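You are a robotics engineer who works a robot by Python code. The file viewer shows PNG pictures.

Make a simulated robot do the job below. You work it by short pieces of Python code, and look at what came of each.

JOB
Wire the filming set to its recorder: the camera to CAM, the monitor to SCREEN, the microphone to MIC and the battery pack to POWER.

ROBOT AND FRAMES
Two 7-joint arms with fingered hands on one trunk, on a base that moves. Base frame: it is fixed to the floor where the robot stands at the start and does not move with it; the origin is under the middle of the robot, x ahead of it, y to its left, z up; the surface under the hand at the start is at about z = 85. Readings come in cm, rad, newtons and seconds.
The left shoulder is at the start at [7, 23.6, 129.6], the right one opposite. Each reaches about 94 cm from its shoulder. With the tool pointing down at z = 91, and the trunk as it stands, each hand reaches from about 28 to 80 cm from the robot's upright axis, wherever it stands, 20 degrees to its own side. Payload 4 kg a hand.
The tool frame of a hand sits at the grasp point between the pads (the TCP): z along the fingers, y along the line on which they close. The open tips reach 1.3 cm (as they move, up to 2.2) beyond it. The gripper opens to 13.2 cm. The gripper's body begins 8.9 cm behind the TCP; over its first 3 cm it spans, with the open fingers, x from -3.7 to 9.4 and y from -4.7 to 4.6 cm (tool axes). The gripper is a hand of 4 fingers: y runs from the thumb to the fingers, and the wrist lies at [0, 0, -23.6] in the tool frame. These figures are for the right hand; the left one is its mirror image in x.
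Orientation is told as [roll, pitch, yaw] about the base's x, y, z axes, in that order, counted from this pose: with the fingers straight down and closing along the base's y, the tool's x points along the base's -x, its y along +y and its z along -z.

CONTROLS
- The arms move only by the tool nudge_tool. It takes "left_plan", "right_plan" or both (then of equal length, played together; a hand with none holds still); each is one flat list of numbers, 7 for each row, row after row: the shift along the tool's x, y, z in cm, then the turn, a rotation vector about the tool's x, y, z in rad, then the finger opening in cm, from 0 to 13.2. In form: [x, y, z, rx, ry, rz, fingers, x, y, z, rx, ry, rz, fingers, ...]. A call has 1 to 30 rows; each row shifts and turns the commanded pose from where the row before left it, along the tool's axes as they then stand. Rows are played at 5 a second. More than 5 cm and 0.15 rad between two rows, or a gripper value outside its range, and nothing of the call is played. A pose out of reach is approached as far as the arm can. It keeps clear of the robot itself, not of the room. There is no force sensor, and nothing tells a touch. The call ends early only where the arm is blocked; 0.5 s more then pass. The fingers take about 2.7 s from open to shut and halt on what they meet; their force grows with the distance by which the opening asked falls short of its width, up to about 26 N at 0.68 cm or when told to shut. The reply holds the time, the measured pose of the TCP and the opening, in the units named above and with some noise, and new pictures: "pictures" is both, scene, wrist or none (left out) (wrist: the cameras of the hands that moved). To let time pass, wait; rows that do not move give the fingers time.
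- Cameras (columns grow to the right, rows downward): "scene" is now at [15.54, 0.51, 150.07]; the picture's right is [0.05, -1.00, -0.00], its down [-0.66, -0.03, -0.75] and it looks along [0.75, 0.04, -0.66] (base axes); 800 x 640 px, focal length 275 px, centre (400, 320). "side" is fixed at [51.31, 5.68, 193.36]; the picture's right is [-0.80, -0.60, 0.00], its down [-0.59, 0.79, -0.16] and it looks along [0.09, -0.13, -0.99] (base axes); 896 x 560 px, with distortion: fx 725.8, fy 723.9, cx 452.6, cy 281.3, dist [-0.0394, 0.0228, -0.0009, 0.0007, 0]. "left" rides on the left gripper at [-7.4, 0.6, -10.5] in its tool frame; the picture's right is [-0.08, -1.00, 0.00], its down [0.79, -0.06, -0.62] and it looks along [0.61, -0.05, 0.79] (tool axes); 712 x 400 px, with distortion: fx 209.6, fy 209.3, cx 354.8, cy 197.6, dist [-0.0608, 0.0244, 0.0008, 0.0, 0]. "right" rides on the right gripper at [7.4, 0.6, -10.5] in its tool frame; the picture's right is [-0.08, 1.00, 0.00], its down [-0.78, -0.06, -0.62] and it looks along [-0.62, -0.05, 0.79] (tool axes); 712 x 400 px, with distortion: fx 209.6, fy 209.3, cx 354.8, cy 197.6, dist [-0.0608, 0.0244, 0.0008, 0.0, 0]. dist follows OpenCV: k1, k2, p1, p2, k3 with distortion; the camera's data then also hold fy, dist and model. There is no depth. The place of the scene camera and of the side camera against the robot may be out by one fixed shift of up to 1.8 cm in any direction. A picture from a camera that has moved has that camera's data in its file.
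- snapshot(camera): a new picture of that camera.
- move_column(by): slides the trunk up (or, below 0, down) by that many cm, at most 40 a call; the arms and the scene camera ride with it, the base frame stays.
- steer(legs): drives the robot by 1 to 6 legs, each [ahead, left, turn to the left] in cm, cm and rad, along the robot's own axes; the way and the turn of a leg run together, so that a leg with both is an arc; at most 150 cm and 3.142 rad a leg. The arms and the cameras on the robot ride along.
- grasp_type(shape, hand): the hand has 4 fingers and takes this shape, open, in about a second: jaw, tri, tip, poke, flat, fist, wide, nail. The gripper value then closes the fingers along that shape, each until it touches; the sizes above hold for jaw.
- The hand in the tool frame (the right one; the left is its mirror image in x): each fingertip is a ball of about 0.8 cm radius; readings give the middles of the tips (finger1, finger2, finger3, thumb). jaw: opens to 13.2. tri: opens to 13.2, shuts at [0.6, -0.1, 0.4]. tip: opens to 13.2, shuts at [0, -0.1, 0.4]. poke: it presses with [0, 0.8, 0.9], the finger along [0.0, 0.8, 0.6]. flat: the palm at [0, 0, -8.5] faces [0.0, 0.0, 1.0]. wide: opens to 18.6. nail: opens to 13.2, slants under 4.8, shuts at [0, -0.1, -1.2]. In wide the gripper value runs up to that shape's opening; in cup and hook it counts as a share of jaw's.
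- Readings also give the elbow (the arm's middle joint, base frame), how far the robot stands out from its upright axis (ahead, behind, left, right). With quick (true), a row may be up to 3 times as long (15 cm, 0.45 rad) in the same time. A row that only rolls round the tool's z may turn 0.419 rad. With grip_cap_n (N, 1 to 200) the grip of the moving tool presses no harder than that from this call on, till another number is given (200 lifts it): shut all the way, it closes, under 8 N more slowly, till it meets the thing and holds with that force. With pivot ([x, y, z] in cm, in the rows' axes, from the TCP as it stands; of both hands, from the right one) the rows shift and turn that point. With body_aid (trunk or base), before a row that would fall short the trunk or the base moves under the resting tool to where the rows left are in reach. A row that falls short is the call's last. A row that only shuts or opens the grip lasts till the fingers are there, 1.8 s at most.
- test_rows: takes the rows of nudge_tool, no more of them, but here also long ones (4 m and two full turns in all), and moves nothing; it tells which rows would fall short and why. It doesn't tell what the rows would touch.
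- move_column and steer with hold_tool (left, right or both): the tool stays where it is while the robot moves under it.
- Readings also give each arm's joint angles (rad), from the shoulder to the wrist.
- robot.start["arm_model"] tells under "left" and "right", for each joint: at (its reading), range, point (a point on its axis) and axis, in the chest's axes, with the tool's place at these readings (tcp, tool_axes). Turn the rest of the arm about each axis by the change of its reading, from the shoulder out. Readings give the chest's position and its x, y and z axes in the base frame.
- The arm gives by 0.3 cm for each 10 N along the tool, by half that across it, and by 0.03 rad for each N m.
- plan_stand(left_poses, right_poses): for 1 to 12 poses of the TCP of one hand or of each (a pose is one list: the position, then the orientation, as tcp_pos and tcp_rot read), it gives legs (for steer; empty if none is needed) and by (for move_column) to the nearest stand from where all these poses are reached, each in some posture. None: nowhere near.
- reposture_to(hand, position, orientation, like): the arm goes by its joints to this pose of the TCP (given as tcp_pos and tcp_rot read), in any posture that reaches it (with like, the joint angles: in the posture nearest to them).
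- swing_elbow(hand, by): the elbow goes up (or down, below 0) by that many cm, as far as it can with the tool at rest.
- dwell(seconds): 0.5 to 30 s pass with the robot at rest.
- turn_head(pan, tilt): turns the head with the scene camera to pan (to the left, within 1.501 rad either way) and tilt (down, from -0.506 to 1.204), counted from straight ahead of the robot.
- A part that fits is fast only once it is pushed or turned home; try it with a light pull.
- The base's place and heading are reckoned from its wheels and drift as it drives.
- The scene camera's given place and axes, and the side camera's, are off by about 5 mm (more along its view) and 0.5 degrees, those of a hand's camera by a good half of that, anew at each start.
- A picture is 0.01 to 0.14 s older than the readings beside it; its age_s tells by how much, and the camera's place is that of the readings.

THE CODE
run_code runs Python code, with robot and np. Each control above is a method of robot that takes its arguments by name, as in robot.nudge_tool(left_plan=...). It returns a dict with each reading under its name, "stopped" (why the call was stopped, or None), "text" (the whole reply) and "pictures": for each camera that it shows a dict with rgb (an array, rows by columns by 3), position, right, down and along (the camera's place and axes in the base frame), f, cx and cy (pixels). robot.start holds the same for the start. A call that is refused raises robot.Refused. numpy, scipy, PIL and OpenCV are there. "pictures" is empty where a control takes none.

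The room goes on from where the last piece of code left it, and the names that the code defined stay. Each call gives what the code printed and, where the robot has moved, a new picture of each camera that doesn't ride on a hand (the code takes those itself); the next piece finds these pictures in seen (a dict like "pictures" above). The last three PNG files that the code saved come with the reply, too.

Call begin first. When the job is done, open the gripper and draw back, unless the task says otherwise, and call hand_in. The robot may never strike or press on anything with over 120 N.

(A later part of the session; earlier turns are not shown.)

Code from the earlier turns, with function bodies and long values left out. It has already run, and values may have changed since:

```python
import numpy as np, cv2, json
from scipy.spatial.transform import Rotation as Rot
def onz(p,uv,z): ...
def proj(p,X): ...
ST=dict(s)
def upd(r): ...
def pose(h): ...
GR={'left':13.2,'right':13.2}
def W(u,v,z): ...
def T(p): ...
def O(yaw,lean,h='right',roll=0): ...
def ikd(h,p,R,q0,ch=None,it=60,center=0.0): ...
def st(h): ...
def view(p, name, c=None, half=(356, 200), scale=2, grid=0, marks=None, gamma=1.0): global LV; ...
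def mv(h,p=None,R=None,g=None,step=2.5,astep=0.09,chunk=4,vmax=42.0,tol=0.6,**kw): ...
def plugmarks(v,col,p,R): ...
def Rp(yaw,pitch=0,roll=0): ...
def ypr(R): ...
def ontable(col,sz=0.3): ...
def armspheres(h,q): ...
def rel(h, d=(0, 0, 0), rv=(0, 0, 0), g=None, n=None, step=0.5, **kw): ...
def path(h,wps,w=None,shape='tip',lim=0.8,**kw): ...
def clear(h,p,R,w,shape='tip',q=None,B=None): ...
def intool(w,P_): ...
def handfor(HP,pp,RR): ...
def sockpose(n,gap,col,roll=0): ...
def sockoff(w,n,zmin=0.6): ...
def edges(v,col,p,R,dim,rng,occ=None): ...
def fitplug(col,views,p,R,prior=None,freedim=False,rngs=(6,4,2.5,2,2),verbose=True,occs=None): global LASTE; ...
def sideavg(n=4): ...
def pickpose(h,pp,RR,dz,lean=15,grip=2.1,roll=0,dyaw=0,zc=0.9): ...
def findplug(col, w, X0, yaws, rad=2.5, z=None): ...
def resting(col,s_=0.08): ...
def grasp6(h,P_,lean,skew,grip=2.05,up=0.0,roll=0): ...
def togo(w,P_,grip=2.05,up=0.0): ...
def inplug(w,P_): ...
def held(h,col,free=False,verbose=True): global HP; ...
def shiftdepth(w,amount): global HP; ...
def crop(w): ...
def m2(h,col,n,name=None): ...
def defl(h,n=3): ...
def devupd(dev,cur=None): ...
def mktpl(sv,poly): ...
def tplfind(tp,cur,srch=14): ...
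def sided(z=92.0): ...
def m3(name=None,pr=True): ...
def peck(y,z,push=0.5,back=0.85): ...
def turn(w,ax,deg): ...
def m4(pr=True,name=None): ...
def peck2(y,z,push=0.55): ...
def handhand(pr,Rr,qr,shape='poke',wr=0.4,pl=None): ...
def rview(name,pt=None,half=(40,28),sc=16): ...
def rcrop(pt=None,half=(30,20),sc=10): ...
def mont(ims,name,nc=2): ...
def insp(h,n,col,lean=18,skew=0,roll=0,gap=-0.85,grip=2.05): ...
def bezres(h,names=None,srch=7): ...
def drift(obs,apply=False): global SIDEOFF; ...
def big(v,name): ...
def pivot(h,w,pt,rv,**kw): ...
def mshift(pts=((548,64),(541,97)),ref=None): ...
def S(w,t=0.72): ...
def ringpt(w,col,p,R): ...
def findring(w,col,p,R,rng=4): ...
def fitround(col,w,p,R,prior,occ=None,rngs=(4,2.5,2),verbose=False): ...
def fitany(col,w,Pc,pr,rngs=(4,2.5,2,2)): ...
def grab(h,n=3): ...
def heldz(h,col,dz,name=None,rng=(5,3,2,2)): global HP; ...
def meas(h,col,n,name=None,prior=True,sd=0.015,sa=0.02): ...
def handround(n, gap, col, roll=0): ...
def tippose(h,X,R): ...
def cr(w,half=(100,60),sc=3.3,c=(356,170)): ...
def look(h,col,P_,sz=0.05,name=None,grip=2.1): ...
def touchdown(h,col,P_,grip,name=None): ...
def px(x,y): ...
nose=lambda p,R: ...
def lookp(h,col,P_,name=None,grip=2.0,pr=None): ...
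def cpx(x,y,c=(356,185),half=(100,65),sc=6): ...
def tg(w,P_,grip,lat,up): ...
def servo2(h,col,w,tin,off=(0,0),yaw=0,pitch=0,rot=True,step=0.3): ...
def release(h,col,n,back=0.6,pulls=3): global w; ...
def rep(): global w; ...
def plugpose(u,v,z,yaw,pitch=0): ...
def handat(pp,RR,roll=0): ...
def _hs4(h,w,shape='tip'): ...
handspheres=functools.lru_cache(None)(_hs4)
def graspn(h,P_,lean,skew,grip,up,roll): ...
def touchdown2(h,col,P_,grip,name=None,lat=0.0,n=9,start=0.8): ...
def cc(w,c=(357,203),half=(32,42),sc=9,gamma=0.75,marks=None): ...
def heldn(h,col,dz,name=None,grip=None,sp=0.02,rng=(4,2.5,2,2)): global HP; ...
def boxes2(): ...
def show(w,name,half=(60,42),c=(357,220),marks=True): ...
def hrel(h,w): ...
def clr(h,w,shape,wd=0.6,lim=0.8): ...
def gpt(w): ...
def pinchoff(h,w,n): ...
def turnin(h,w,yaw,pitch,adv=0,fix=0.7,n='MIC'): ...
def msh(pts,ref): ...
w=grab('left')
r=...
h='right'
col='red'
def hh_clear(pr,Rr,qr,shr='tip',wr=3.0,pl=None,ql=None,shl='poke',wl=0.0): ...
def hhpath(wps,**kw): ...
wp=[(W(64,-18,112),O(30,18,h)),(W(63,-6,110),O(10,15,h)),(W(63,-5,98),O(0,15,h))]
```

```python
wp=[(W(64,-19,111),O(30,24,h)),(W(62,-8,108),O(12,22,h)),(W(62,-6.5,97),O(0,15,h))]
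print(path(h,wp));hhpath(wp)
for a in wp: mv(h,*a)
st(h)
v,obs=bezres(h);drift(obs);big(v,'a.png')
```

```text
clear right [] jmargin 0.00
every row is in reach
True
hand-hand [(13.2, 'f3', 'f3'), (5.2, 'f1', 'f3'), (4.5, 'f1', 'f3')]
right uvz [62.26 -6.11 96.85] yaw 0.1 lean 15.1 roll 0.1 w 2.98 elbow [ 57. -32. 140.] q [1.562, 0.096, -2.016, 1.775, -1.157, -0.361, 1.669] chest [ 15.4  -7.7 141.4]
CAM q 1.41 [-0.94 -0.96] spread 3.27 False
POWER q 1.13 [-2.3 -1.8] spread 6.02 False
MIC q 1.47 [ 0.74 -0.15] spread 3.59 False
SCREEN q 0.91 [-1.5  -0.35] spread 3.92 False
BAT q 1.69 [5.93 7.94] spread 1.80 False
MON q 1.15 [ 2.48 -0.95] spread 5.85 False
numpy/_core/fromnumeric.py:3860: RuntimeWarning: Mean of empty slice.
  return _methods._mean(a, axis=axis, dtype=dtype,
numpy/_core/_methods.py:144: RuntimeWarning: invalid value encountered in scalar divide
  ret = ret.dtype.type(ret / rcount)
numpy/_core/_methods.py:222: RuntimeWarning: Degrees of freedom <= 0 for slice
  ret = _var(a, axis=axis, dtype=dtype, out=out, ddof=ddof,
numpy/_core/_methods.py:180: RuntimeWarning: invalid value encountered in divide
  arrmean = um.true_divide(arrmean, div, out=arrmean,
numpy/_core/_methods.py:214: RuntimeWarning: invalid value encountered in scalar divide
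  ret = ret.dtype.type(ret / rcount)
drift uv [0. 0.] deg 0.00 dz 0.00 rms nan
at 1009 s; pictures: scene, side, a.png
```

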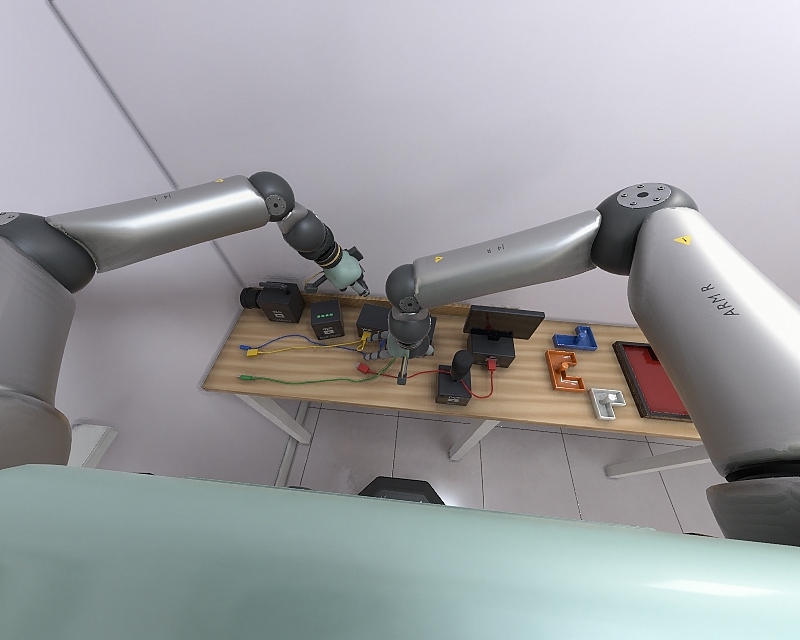

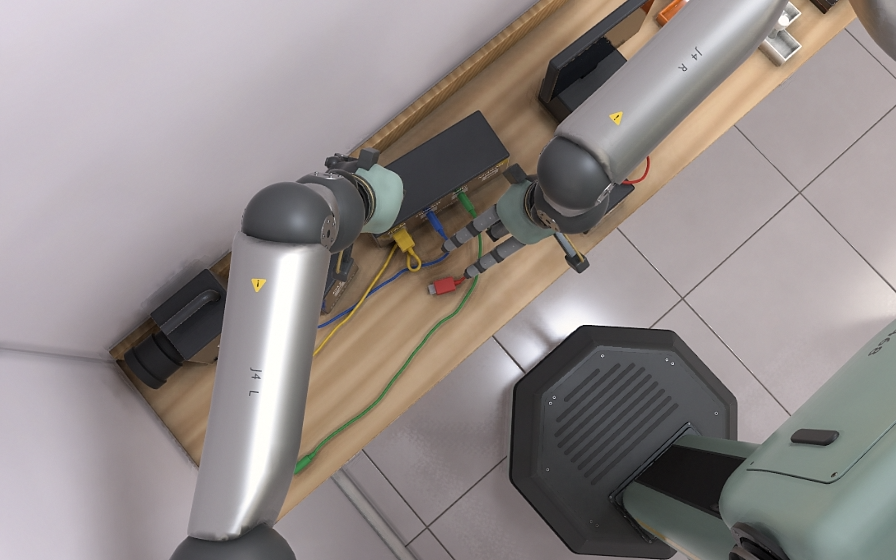

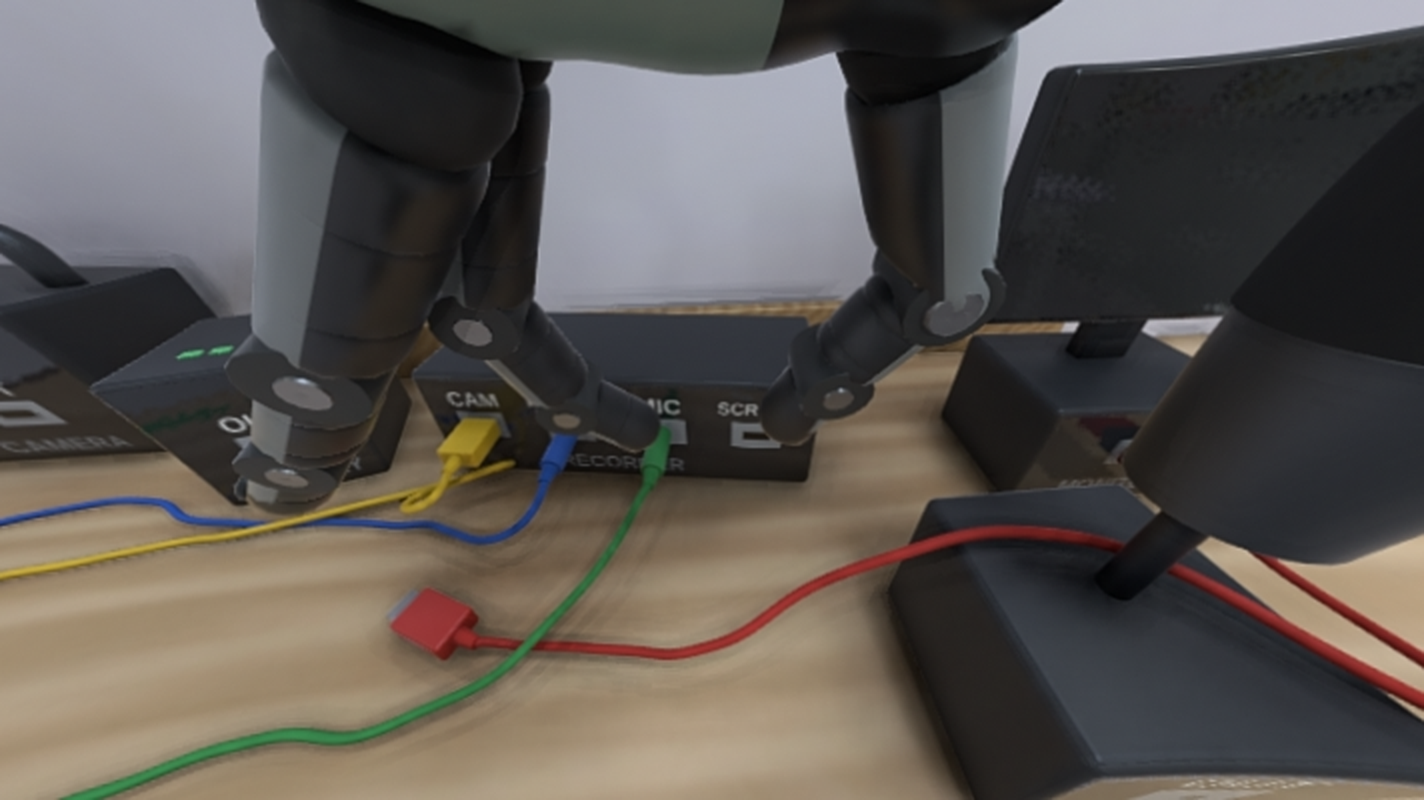

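```python
wp=[(W(63.5,-7.3,92.5),O(-5,12,h))]
print(path(h,wp));hhpath(wp)
mv(h,*wp[0],step=1.2);st(h)
v,obs=bezres(h);drift(obs);big(v,'a.png')
w=grab(h);print(sockoff(w,'SCREEN'))
sv=sideavg(3)
X=np.ravel(onz(sv,(436,288),86.1));X2=np.ravel(onz(sv,(453,284),86.1));print(T(X),T(X2))
```

```text
clear right [] jmargin 0.33
every row is in reach
True
hand-hand [(7.4, 'f3', 'palm')]
right uvz [63.48 -7.54 92.7 ] yaw -5.2 lean 12.1 roll -0.1 w 2.98 elbow [ 56. -32. 137.] q [1.475, 0.094, -2.053, 1.625, -1.1, -0.335, 1.625] chest [ 15.4  -7.8 141.9]
CAM q 1.53 [-2.5  -1.04] spread 3.65 False
POWER q 0.95 [ 1.83 -0.63] spread 6.40 False
MIC q 0.83 [-0.4   0.43] spread 6.27 False
SCREEN q 0.04 [-0.11 -0.8 ] spread 0.32 True
MON q 1.76 [ 3.34 -1.4 ] spread 3.69 False
drift uv [-0.1   0.01] deg -0.09 dz -0.02 rms 0.21
(array([-0.005, -0.092]), np.float64(0.9749395371603884))
[62.398  7.852 86.1  ] [61.209  5.564 86.1  ]
at 1012 s; pictures: scene, side, a.png
```

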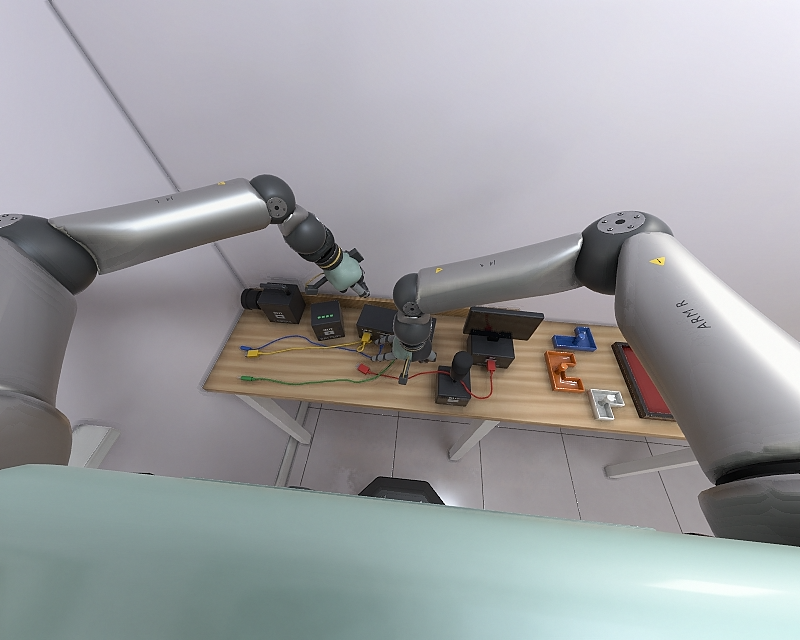

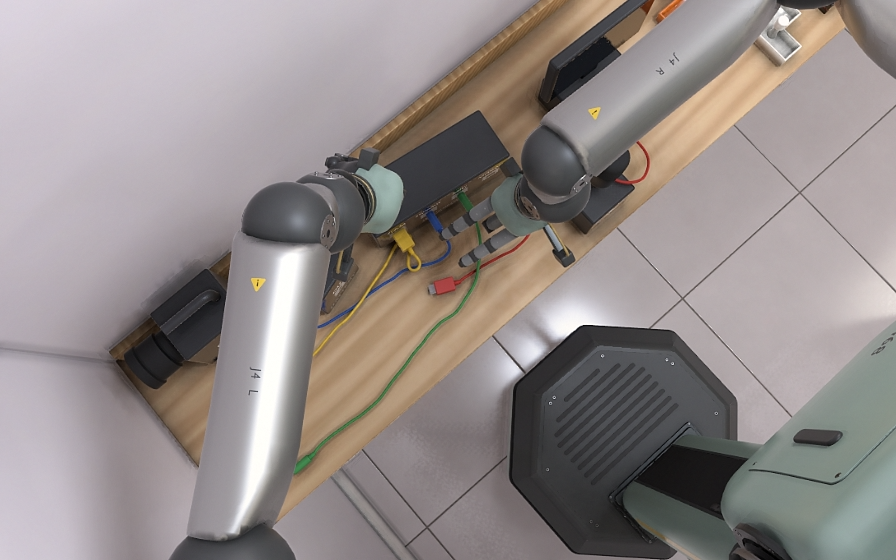

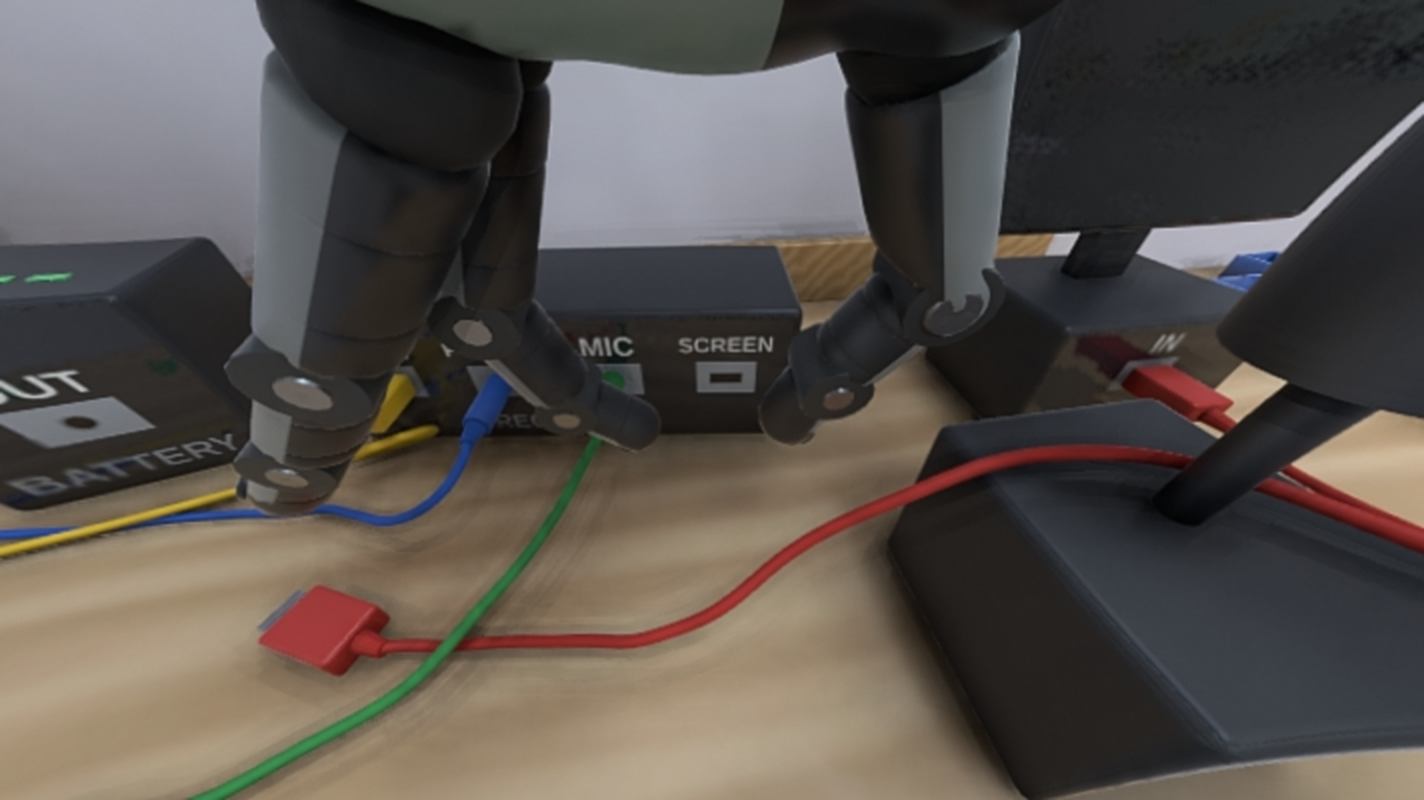

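```python
d=T(X-X2);PR=(W(62.5,8.0,85.57),Rp(np.degrees(np.arctan2(d[1],d[0]))))
PR=fitplug(col,[w],*PR,ontable(col,0.05),rngs=(8,6,4,2.5,2));print(T(PR[0]).round(2),ypr(PR[1]).round(1))
c=np.ravel(proj(w,PR[0]-PR[1][:,0]));view(w,'a.png',(int(c[0]),int(c[1])),(60,40),9,20,marks=plugmarks(w,col,*PR))
p,R=grasp6(h,PR,14,10,grip=2.15,up=0.45)
wp=[(W(62.5,-3,97),O(25,14,h)),(p+W(0,-2,9),R),(p+[0,0,3.5],R)]
print(path(h,wp+[(p,R)]));hhpath(wp+[(p,R)])
```

```text
red n [153] rms px 0.22 bias 0.00 sd [0.026 0.028 0.037] [0.2 0.2 0.2] 
[62.66  7.99 85.56] [64.9 -0.2  0.1]
clear right [(('thtip', 'table'), (0.22, 4.0)), (('f2tip', 'table'), (0.23, 4.0)), (('th', 'pPOWER'), (0.72, 4.0))] jmargin 0.23
every row is in reach
True
hand-hand [(4.9, 'f3', 'block'), (2.2, 'f2', 'palm'), (2.2, 'f2', 'palm'), (3.1, 'f1', 'wrist')]
at 1012 s; pictures: scene, side, a.png
```

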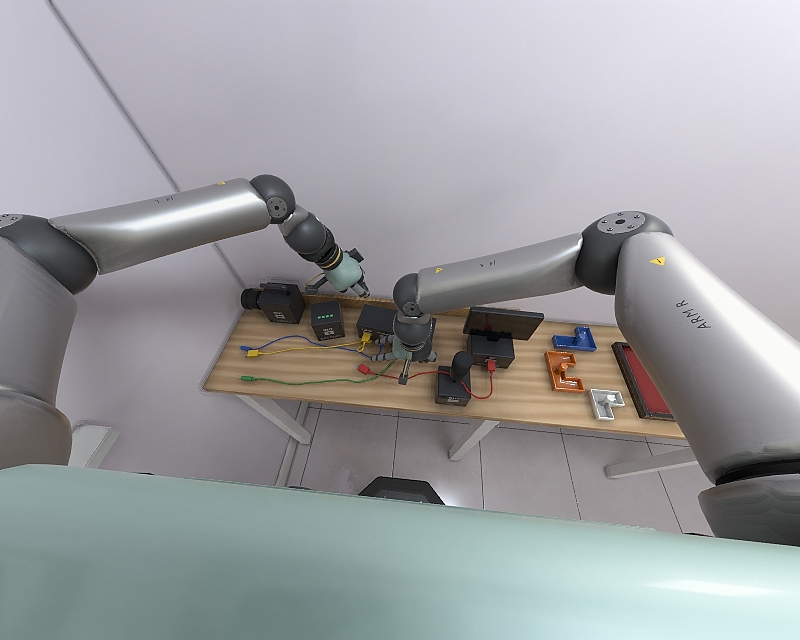

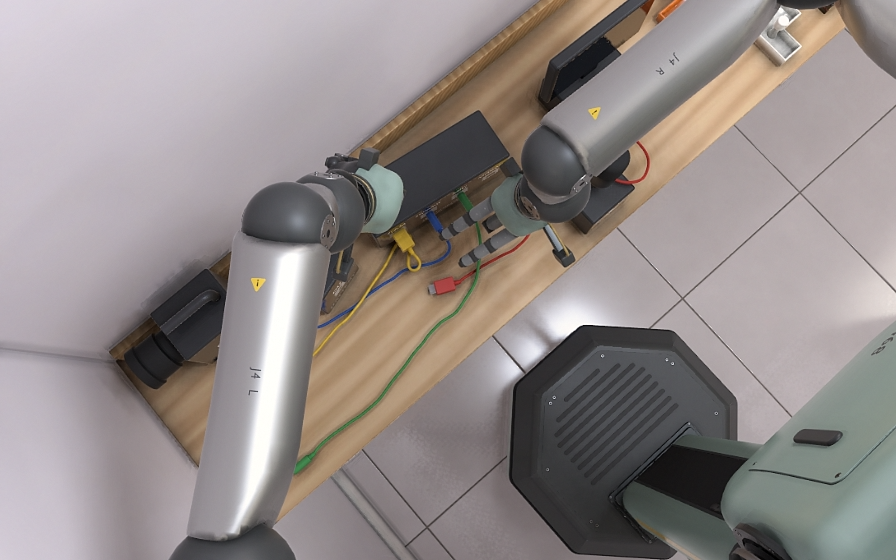

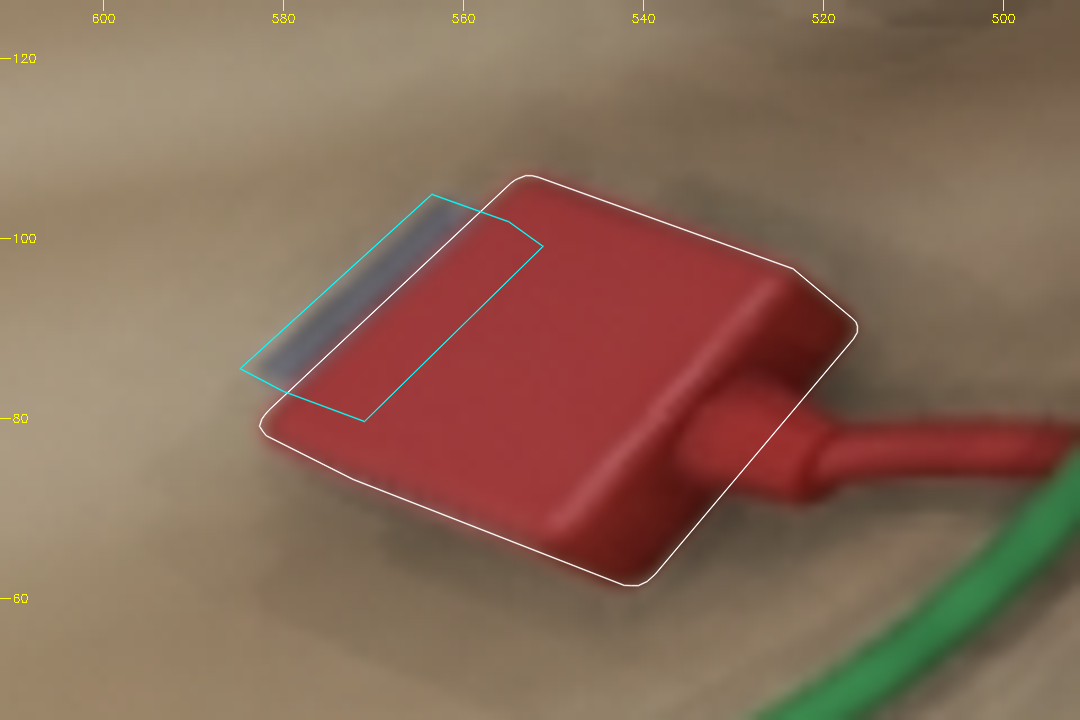

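```python
mv('left',W(75.5,6.5,104),O(-61,25,'left'),step=1.0);st('left')
wp=[(W(62.5,-4,94),O(25,14,h)),(p+W(0,-2,6),R),(p+[0,0,3.3],R)]
print(path(h,wp));hhpath(wp+[(p,R)])
for a in wp: mv(h,*a,step=1.5,astep=0.07)
st(h)
w,PR=look(h,col,PR,name='a.png',grip=2.15);big(w,'b.png')
```

```text
left uvz [ 75.26   6.53 104.22] yaw -60.8 lean 24.9 roll 0.1 w 0.0 elbow [ 48.  38. 137.] q [1.379, 0.757, -1.566, 1.63, -1.025, -0.052, -0.248] chest [ 15.5  -7.8 141.9]
clear right [] jmargin 0.24
every row is in reach
True
hand-hand [(6.5, 'f3', 'block'), (3.7, 'f1', 'block'), (3.4, 'f1', 'block'), (3.7, 'f1', 'block')]
right uvz [61.56  5.87 89.84] yaw 75.0 lean 14.0 roll 0.2 w 2.98 elbow [ 56. -25. 136.] q [1.468, -0.113, -2.168, 1.389, -0.738, -0.058, 0.223] chest [ 15.3  -7.7 141.5]
plug [62.3   7.79 85.61] [64.9 -0.2  0. ] tips z [90.34 89.31 91.53 89.42] w 2.98 to go [-0.13 -0.08 -3.75]
thumb, finger in plug frame [-1.68 -2.46  3.81] [-2.37  2.3   3.7 ]
at 1021 s; pictures: scene, side, a.png, b.png
```

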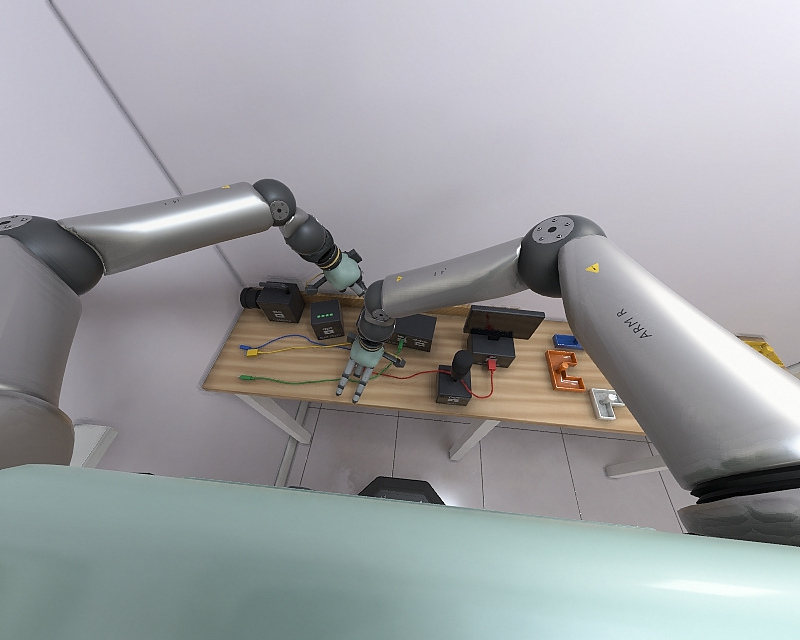

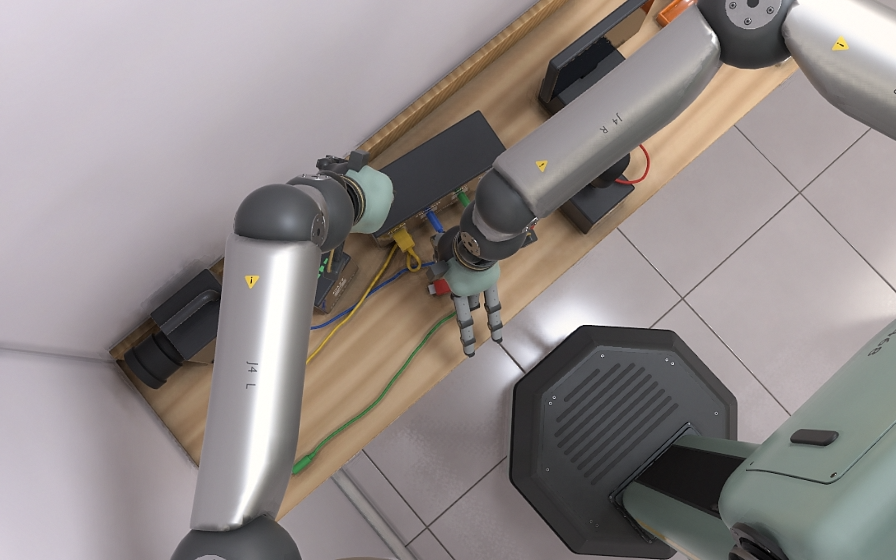

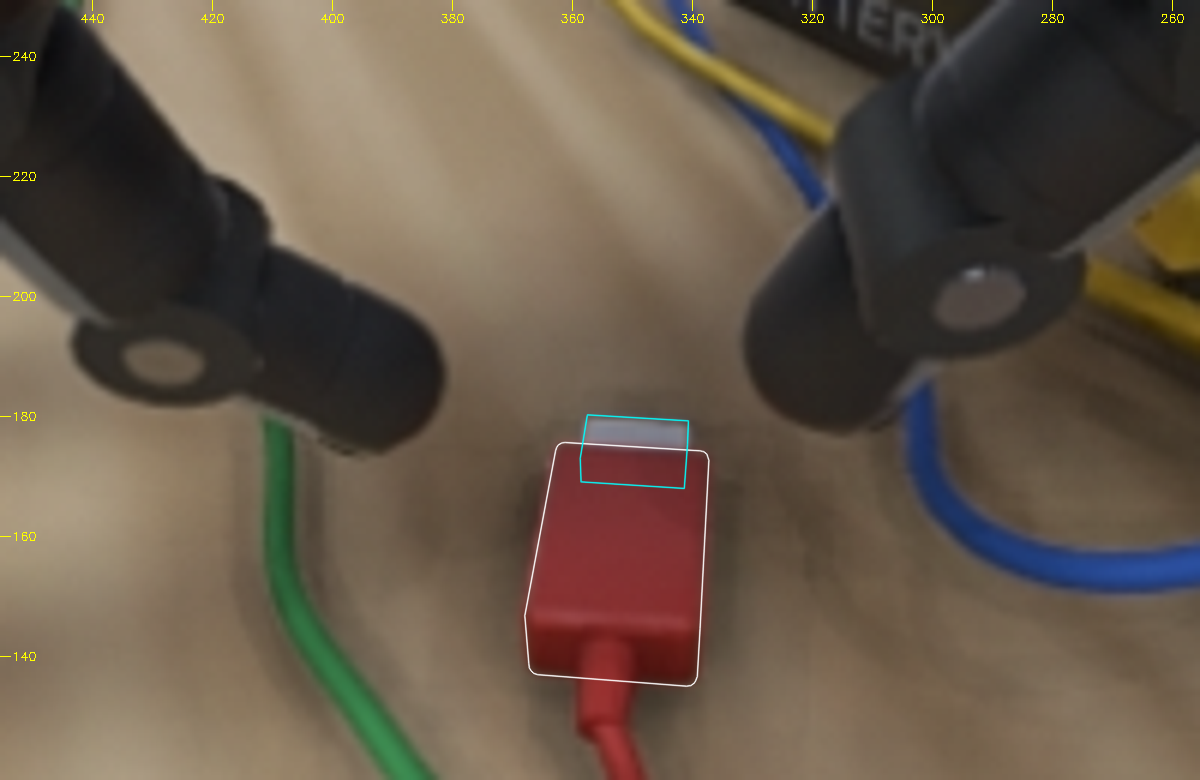

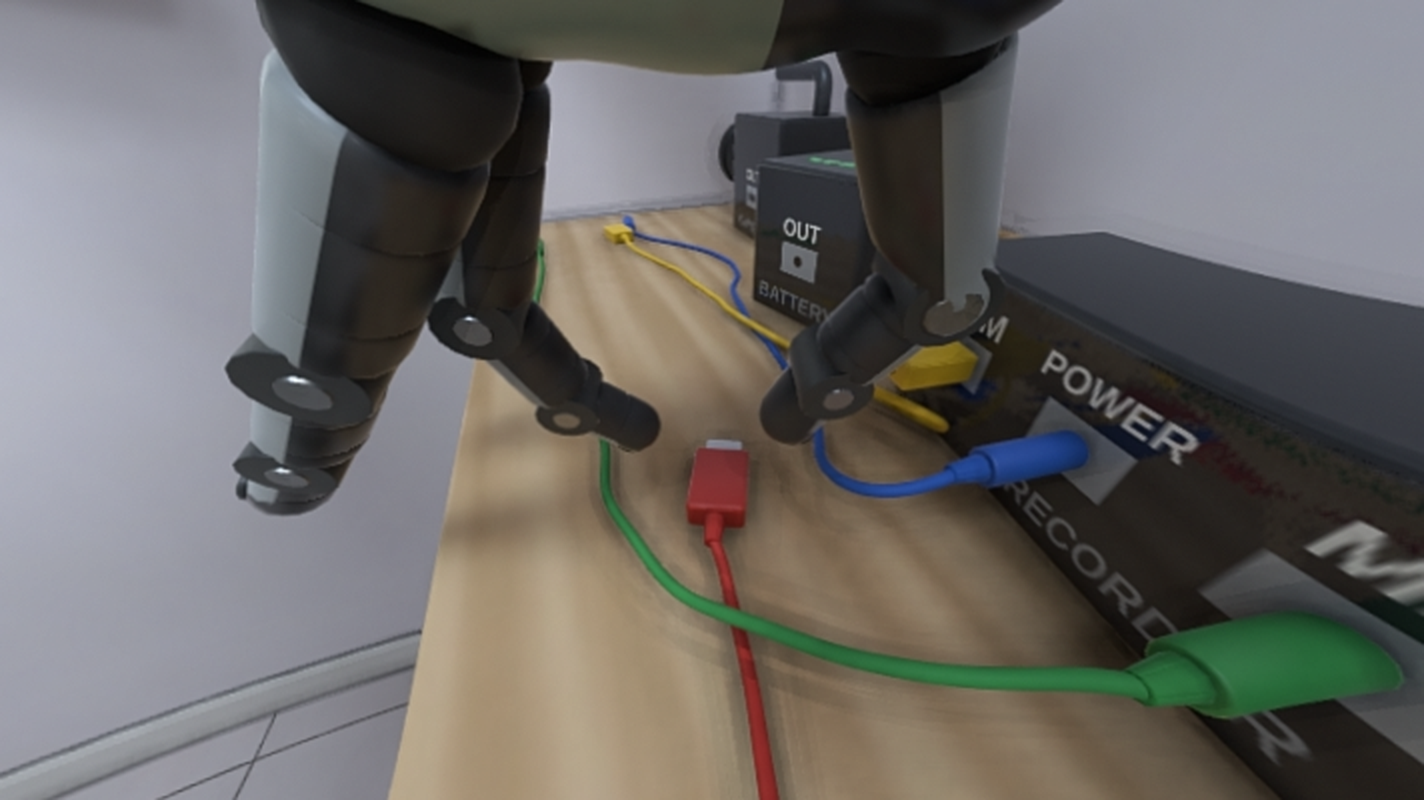

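```python
rel(h,(0,0,0),g=2.7,n=3)
w,PR=touchdown(h,col,PR,2.1,name='a.png');print(ST['right_fingertips'])
```

```text
plug [62.31  7.78 85.6 ] [64.7 -0.2  0. ] tips z [90.01 89.35 91.42 89.55] w 2.74 to go [-0.13 -0.04 -3.84]
thumb, finger in plug frame [-1.67 -2.27  3.95] [-2.37  2.08  3.74]
to go [-0.13 -0.04 -3.84]
plug [62.34  7.84 85.59] [64.6 -0.3  0.1] tips z [87.04 86.46 88.53 86.66] w 2.74 to go [ 0.    0.04 -0.96]
thumb, finger in plug frame [-1.79 -2.19  1.06] [-2.5   2.16  0.85]
to go [ 0.    0.04 -0.96]
86.71(0.00) 86.57(-0.01) 86.55(0.12) 86.49(0.19) 86.48(0.33) 
plug [62.44  7.91 85.56] [63.2 -0.3 -0.2] tips z [86.6  86.07 88.11 86.13] w 2.66 to go [-0.08  0.03 -0.53]
thumb, finger in plug frame [-1.69 -2.23  0.56] [-2.49  2.07  0.51]
[[2.27, 9.51, -0.67], [-0.07, 2.06, 0.48], [-2.3, 10.04, -1.07], [0.01, -2.31, 0.41]]
at 1030 s; pictures: scene, side, a.png
```

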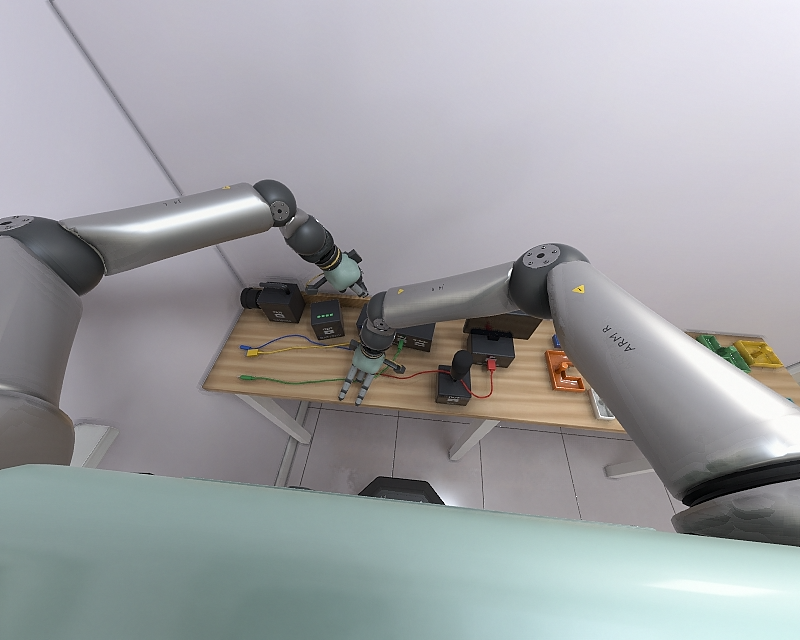

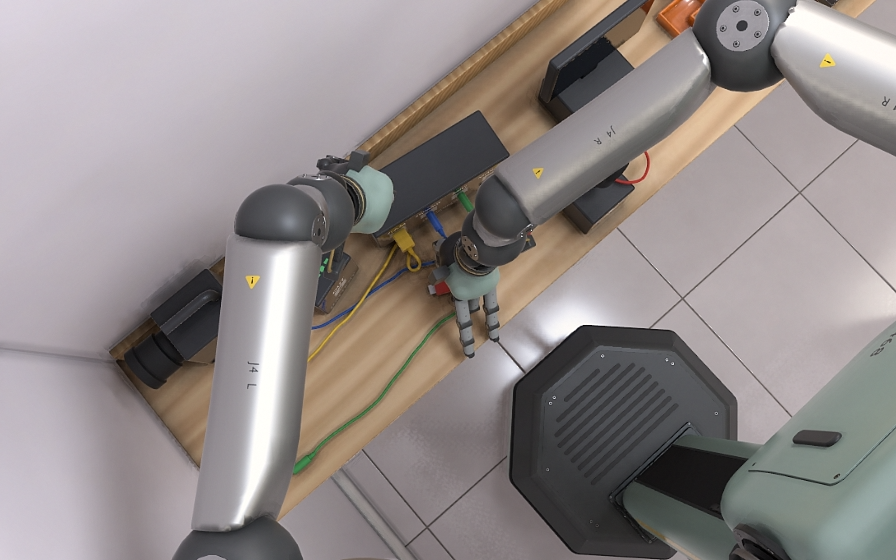

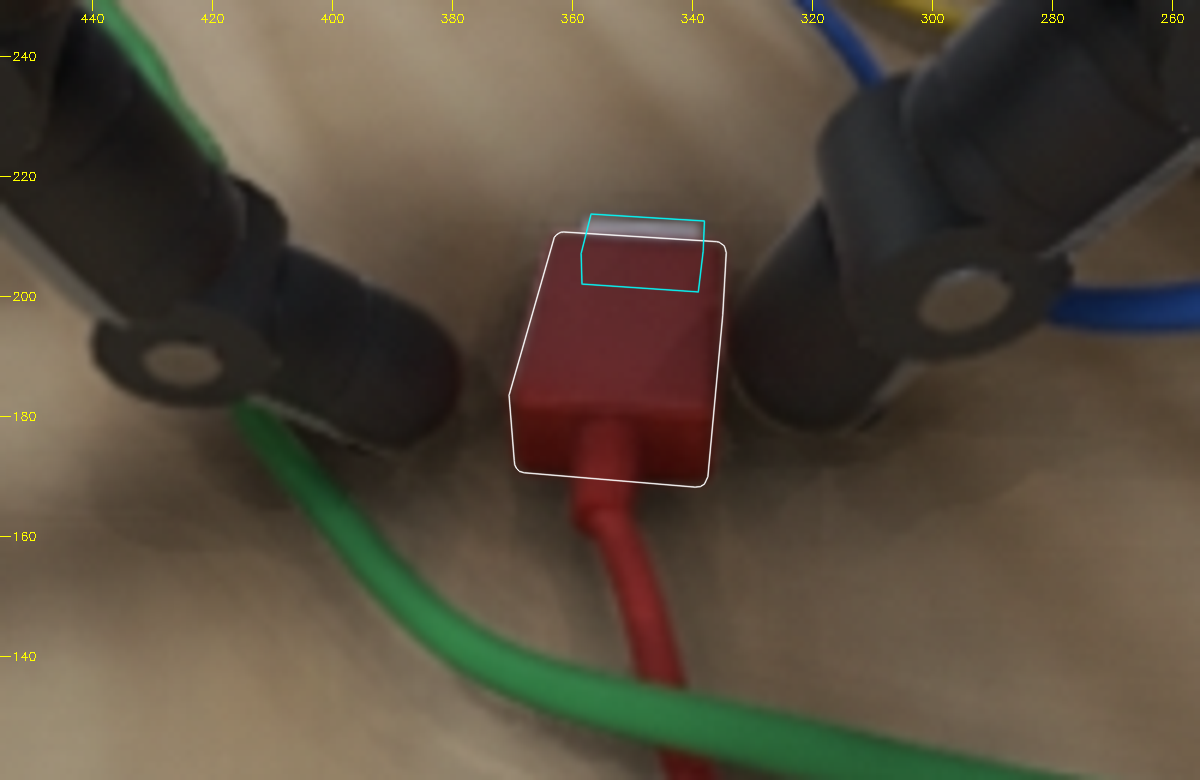

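```python
rel(h,(0,0,0.15))
rel(h,(0,0,0),g=1.2,n=1,grip_cap_n=5);rel(h,(0,0,0),n=3)
w,PR=look(h,col,PR,name='a.png',grip=2.1);print(ST['right_fingertips']);HP=intool(w,PR)
rel(h,(0,0,1.0),step=0.5);w=heldz(h,col,0.52)
rel(h,(0,0,0),n=4,grip_cap_n=18);w=heldz(h,col,0.52,'b.png');print(ST['right_fingertips']);big(w,'c.png')
```

```text
plug [62.35  8.14 85.53] [68.4 -0.1 -0. ] tips z [85.81 86.16 87.05 86.25] w 1.79 to go [-0.23  0.25 -0.67]
thumb, finger in plug frame [-2.06 -1.96  0.72] [-2.43  1.36  0.63]
[[2.31, 8.18, 0.13], [0.04, 1.48, 0.36], [-2.32, 8.61, 0.0], [0.03, -1.86, 0.28]]
plug [61.88  8.04 86.3 ] [68.3 -0.3 -0.5] w 1.72 thumb, finger in plug frame [-1.87 -2.06  0.57] [-2.33  1.47  0.48]
plug [61.84  8.09 86.27] [68.8  0.1 -0.4] w 1.63 thumb, finger in plug frame [-1.97 -1.96  0.54] [-2.34  1.44  0.5 ]
[[2.25, 7.84, 0.34], [0.01, 1.66, 0.51], [-2.32, 7.89, 0.34], [-0.01, -1.76, 0.44]]
at 1036 s; pictures: scene, side, a.png, b.png, c.png
```

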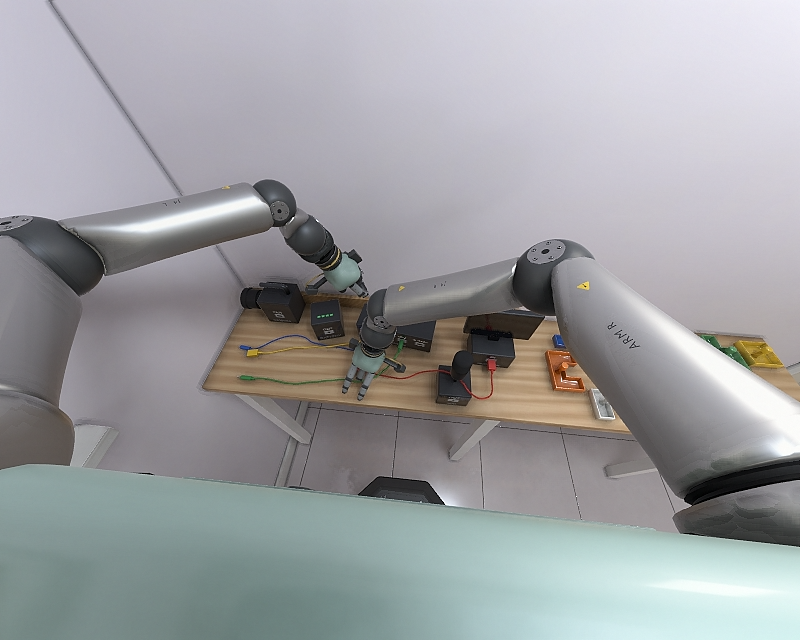

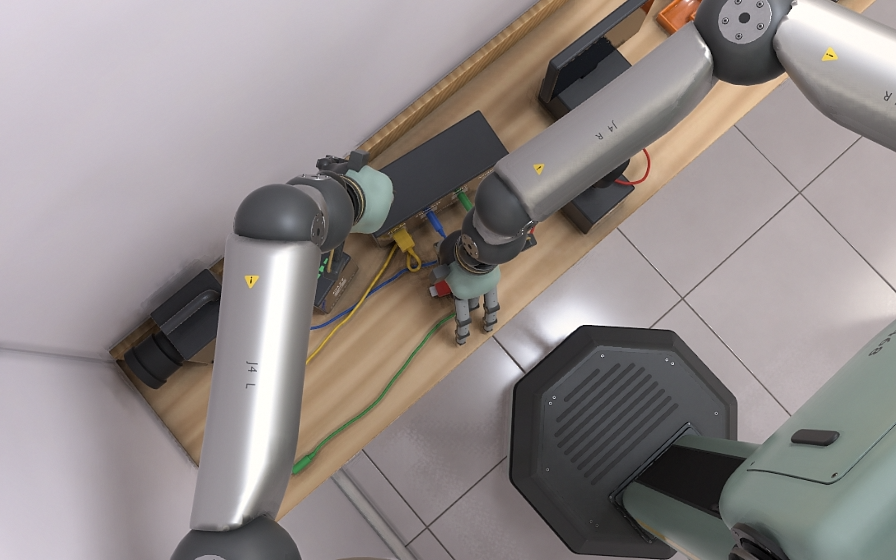

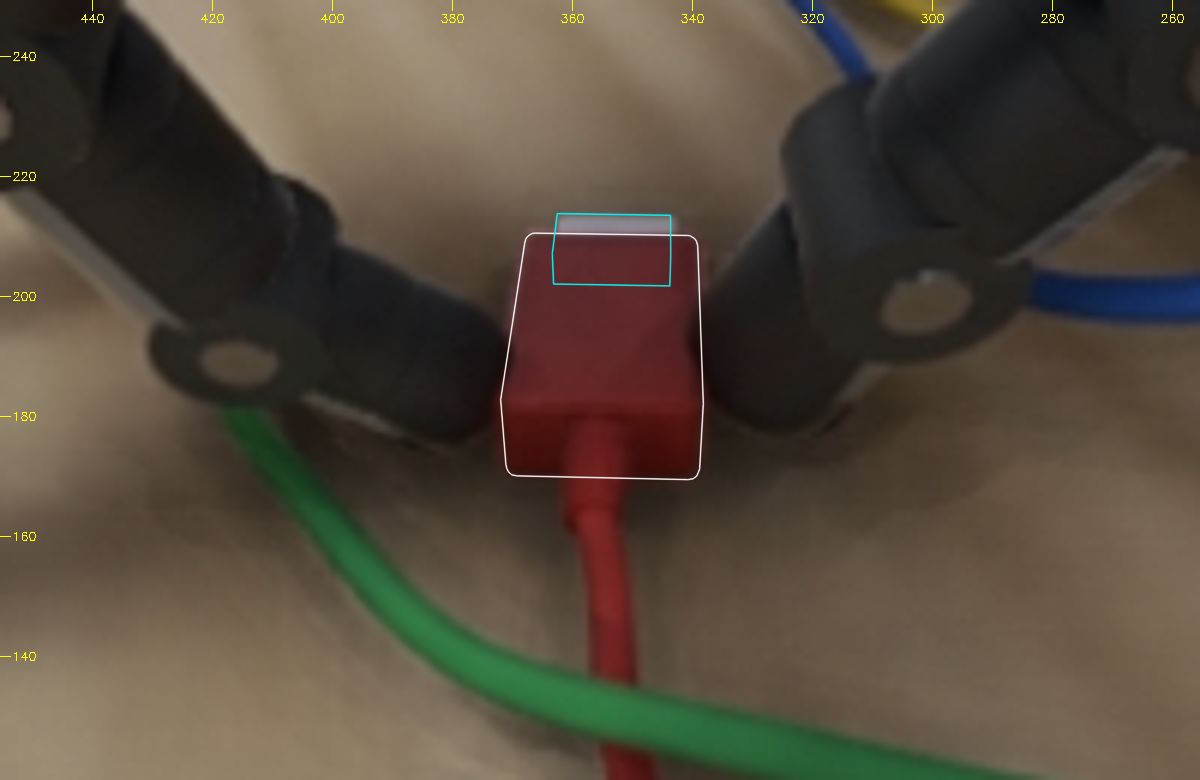

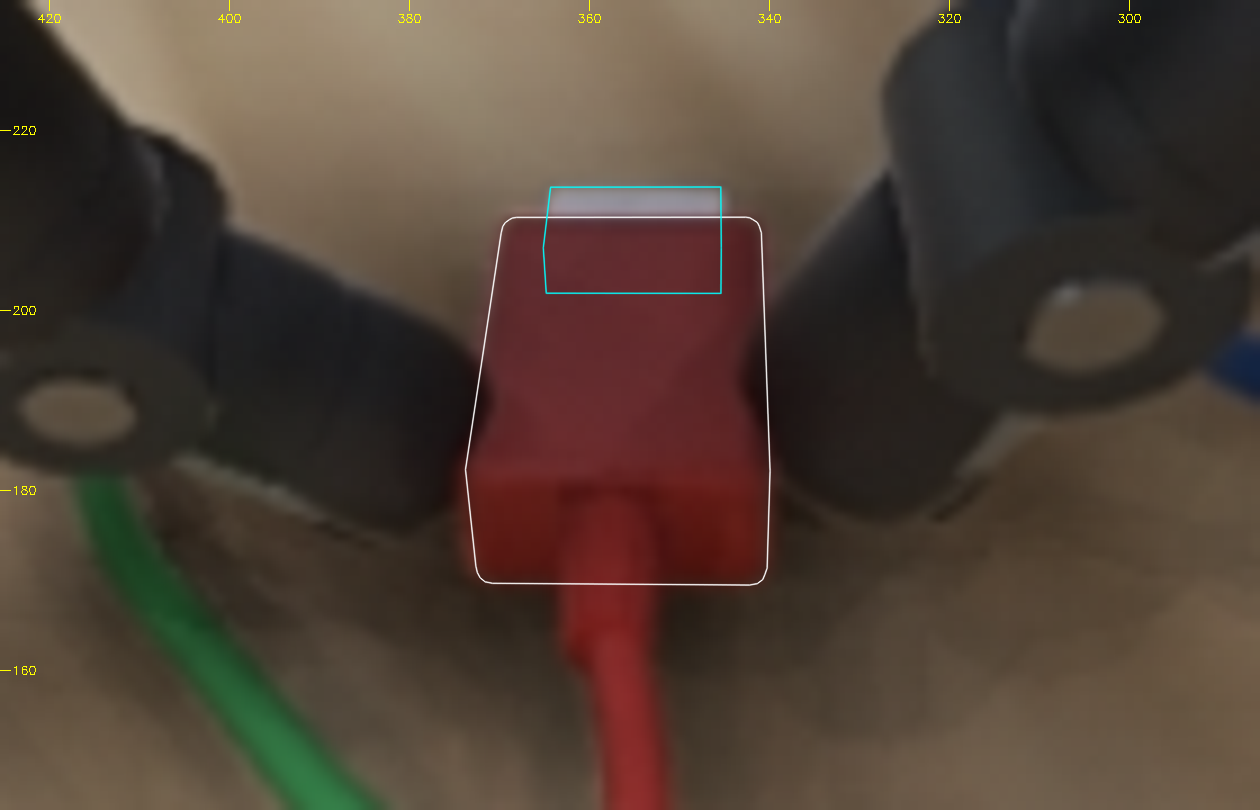

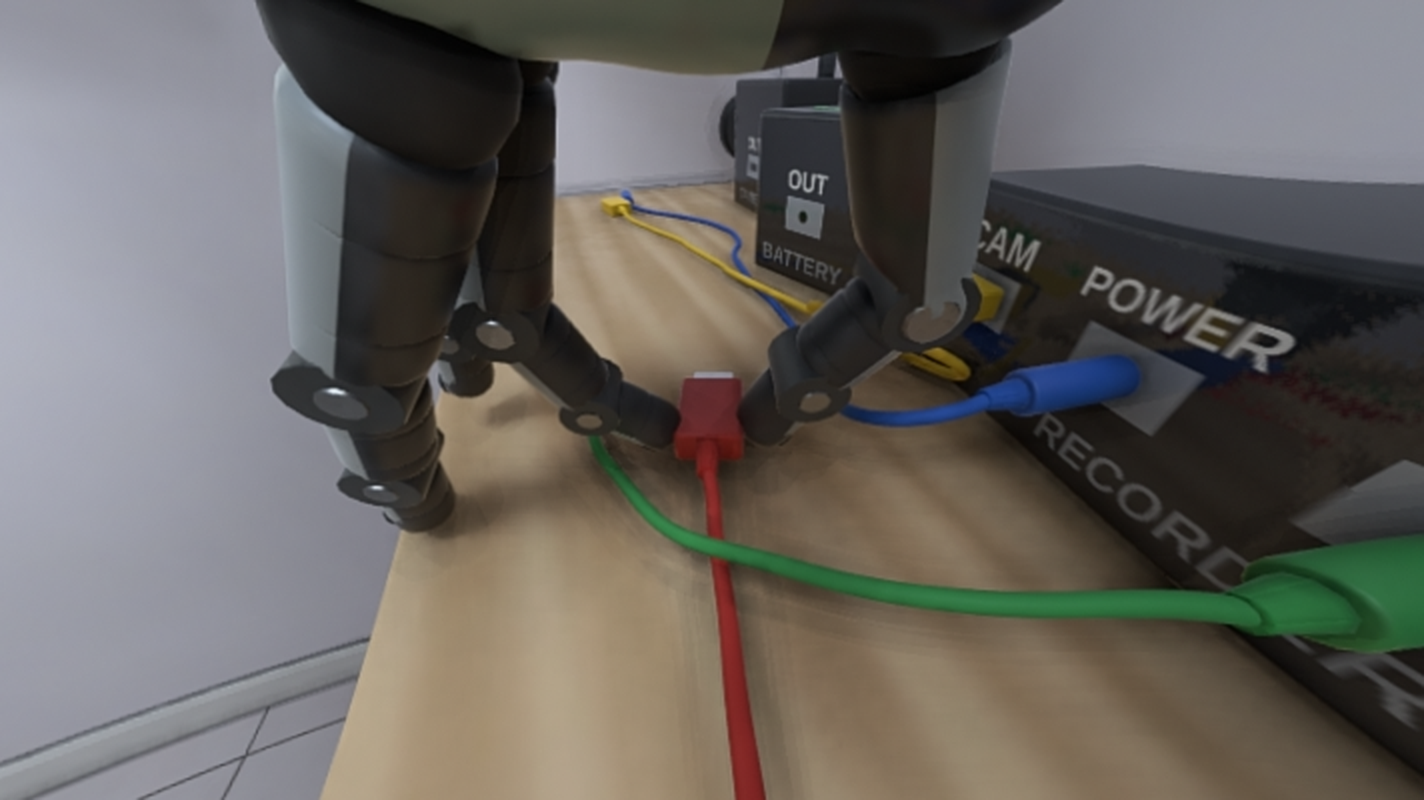

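```python
def hp_at(u,v,z,yaw,pitch=0): return handfor(HP,*plugpose(u,v,z,yaw,pitch))
pp,RR=sockpose('SCREEN',1.3,col)
wp=[hp_at(61.3,6.5,90.5,66),hp_at(62.5,2.5,93,45),hp_at(65.5,-4,93,12),handfor(HP,pp+[0,0,3],RR),handfor(HP,pp,RR)]
print(path(h,wp,w=1.7,shape='held'));hhpath(wp,shr='held',wr=1.7)
for gap in (0,-0.5,-0.85):
    p,R=handfor(HP,*sockpose('SCREEN',gap,col));print(gap,{k:round(float(v),2) for k,v in clear(h,p,R,1.7,'held').items() if v<1.2})
```

```text
clear right [] jmargin 0.31
every row is in reach
True
hand-hand [(4.3, 'f1', 'block'), (4.5, 'f1', 'block'), (5.4, 'f2', 'block'), (7.0, 'f3', 'block'), (8.6, 'f3', 'palm')]
0 {('f3', 'rec'): 0.69, ('f3', 'pMIC'): 1.18}
-0.5 {('f3', 'rec'): 0.19, ('f1', 'pMIC'): 0.95, ('f3', 'pMIC'): 1.18}
-0.85 {('thtip', 'rec'): 1.1, ('th', 'rec'): 1.18, ('f3', 'rec'): -0.16, ('f1', 'pMIC'): 0.71, ('f3', 'pMIC'): 1.18}
at 1036 s; pictures: scene, side
```

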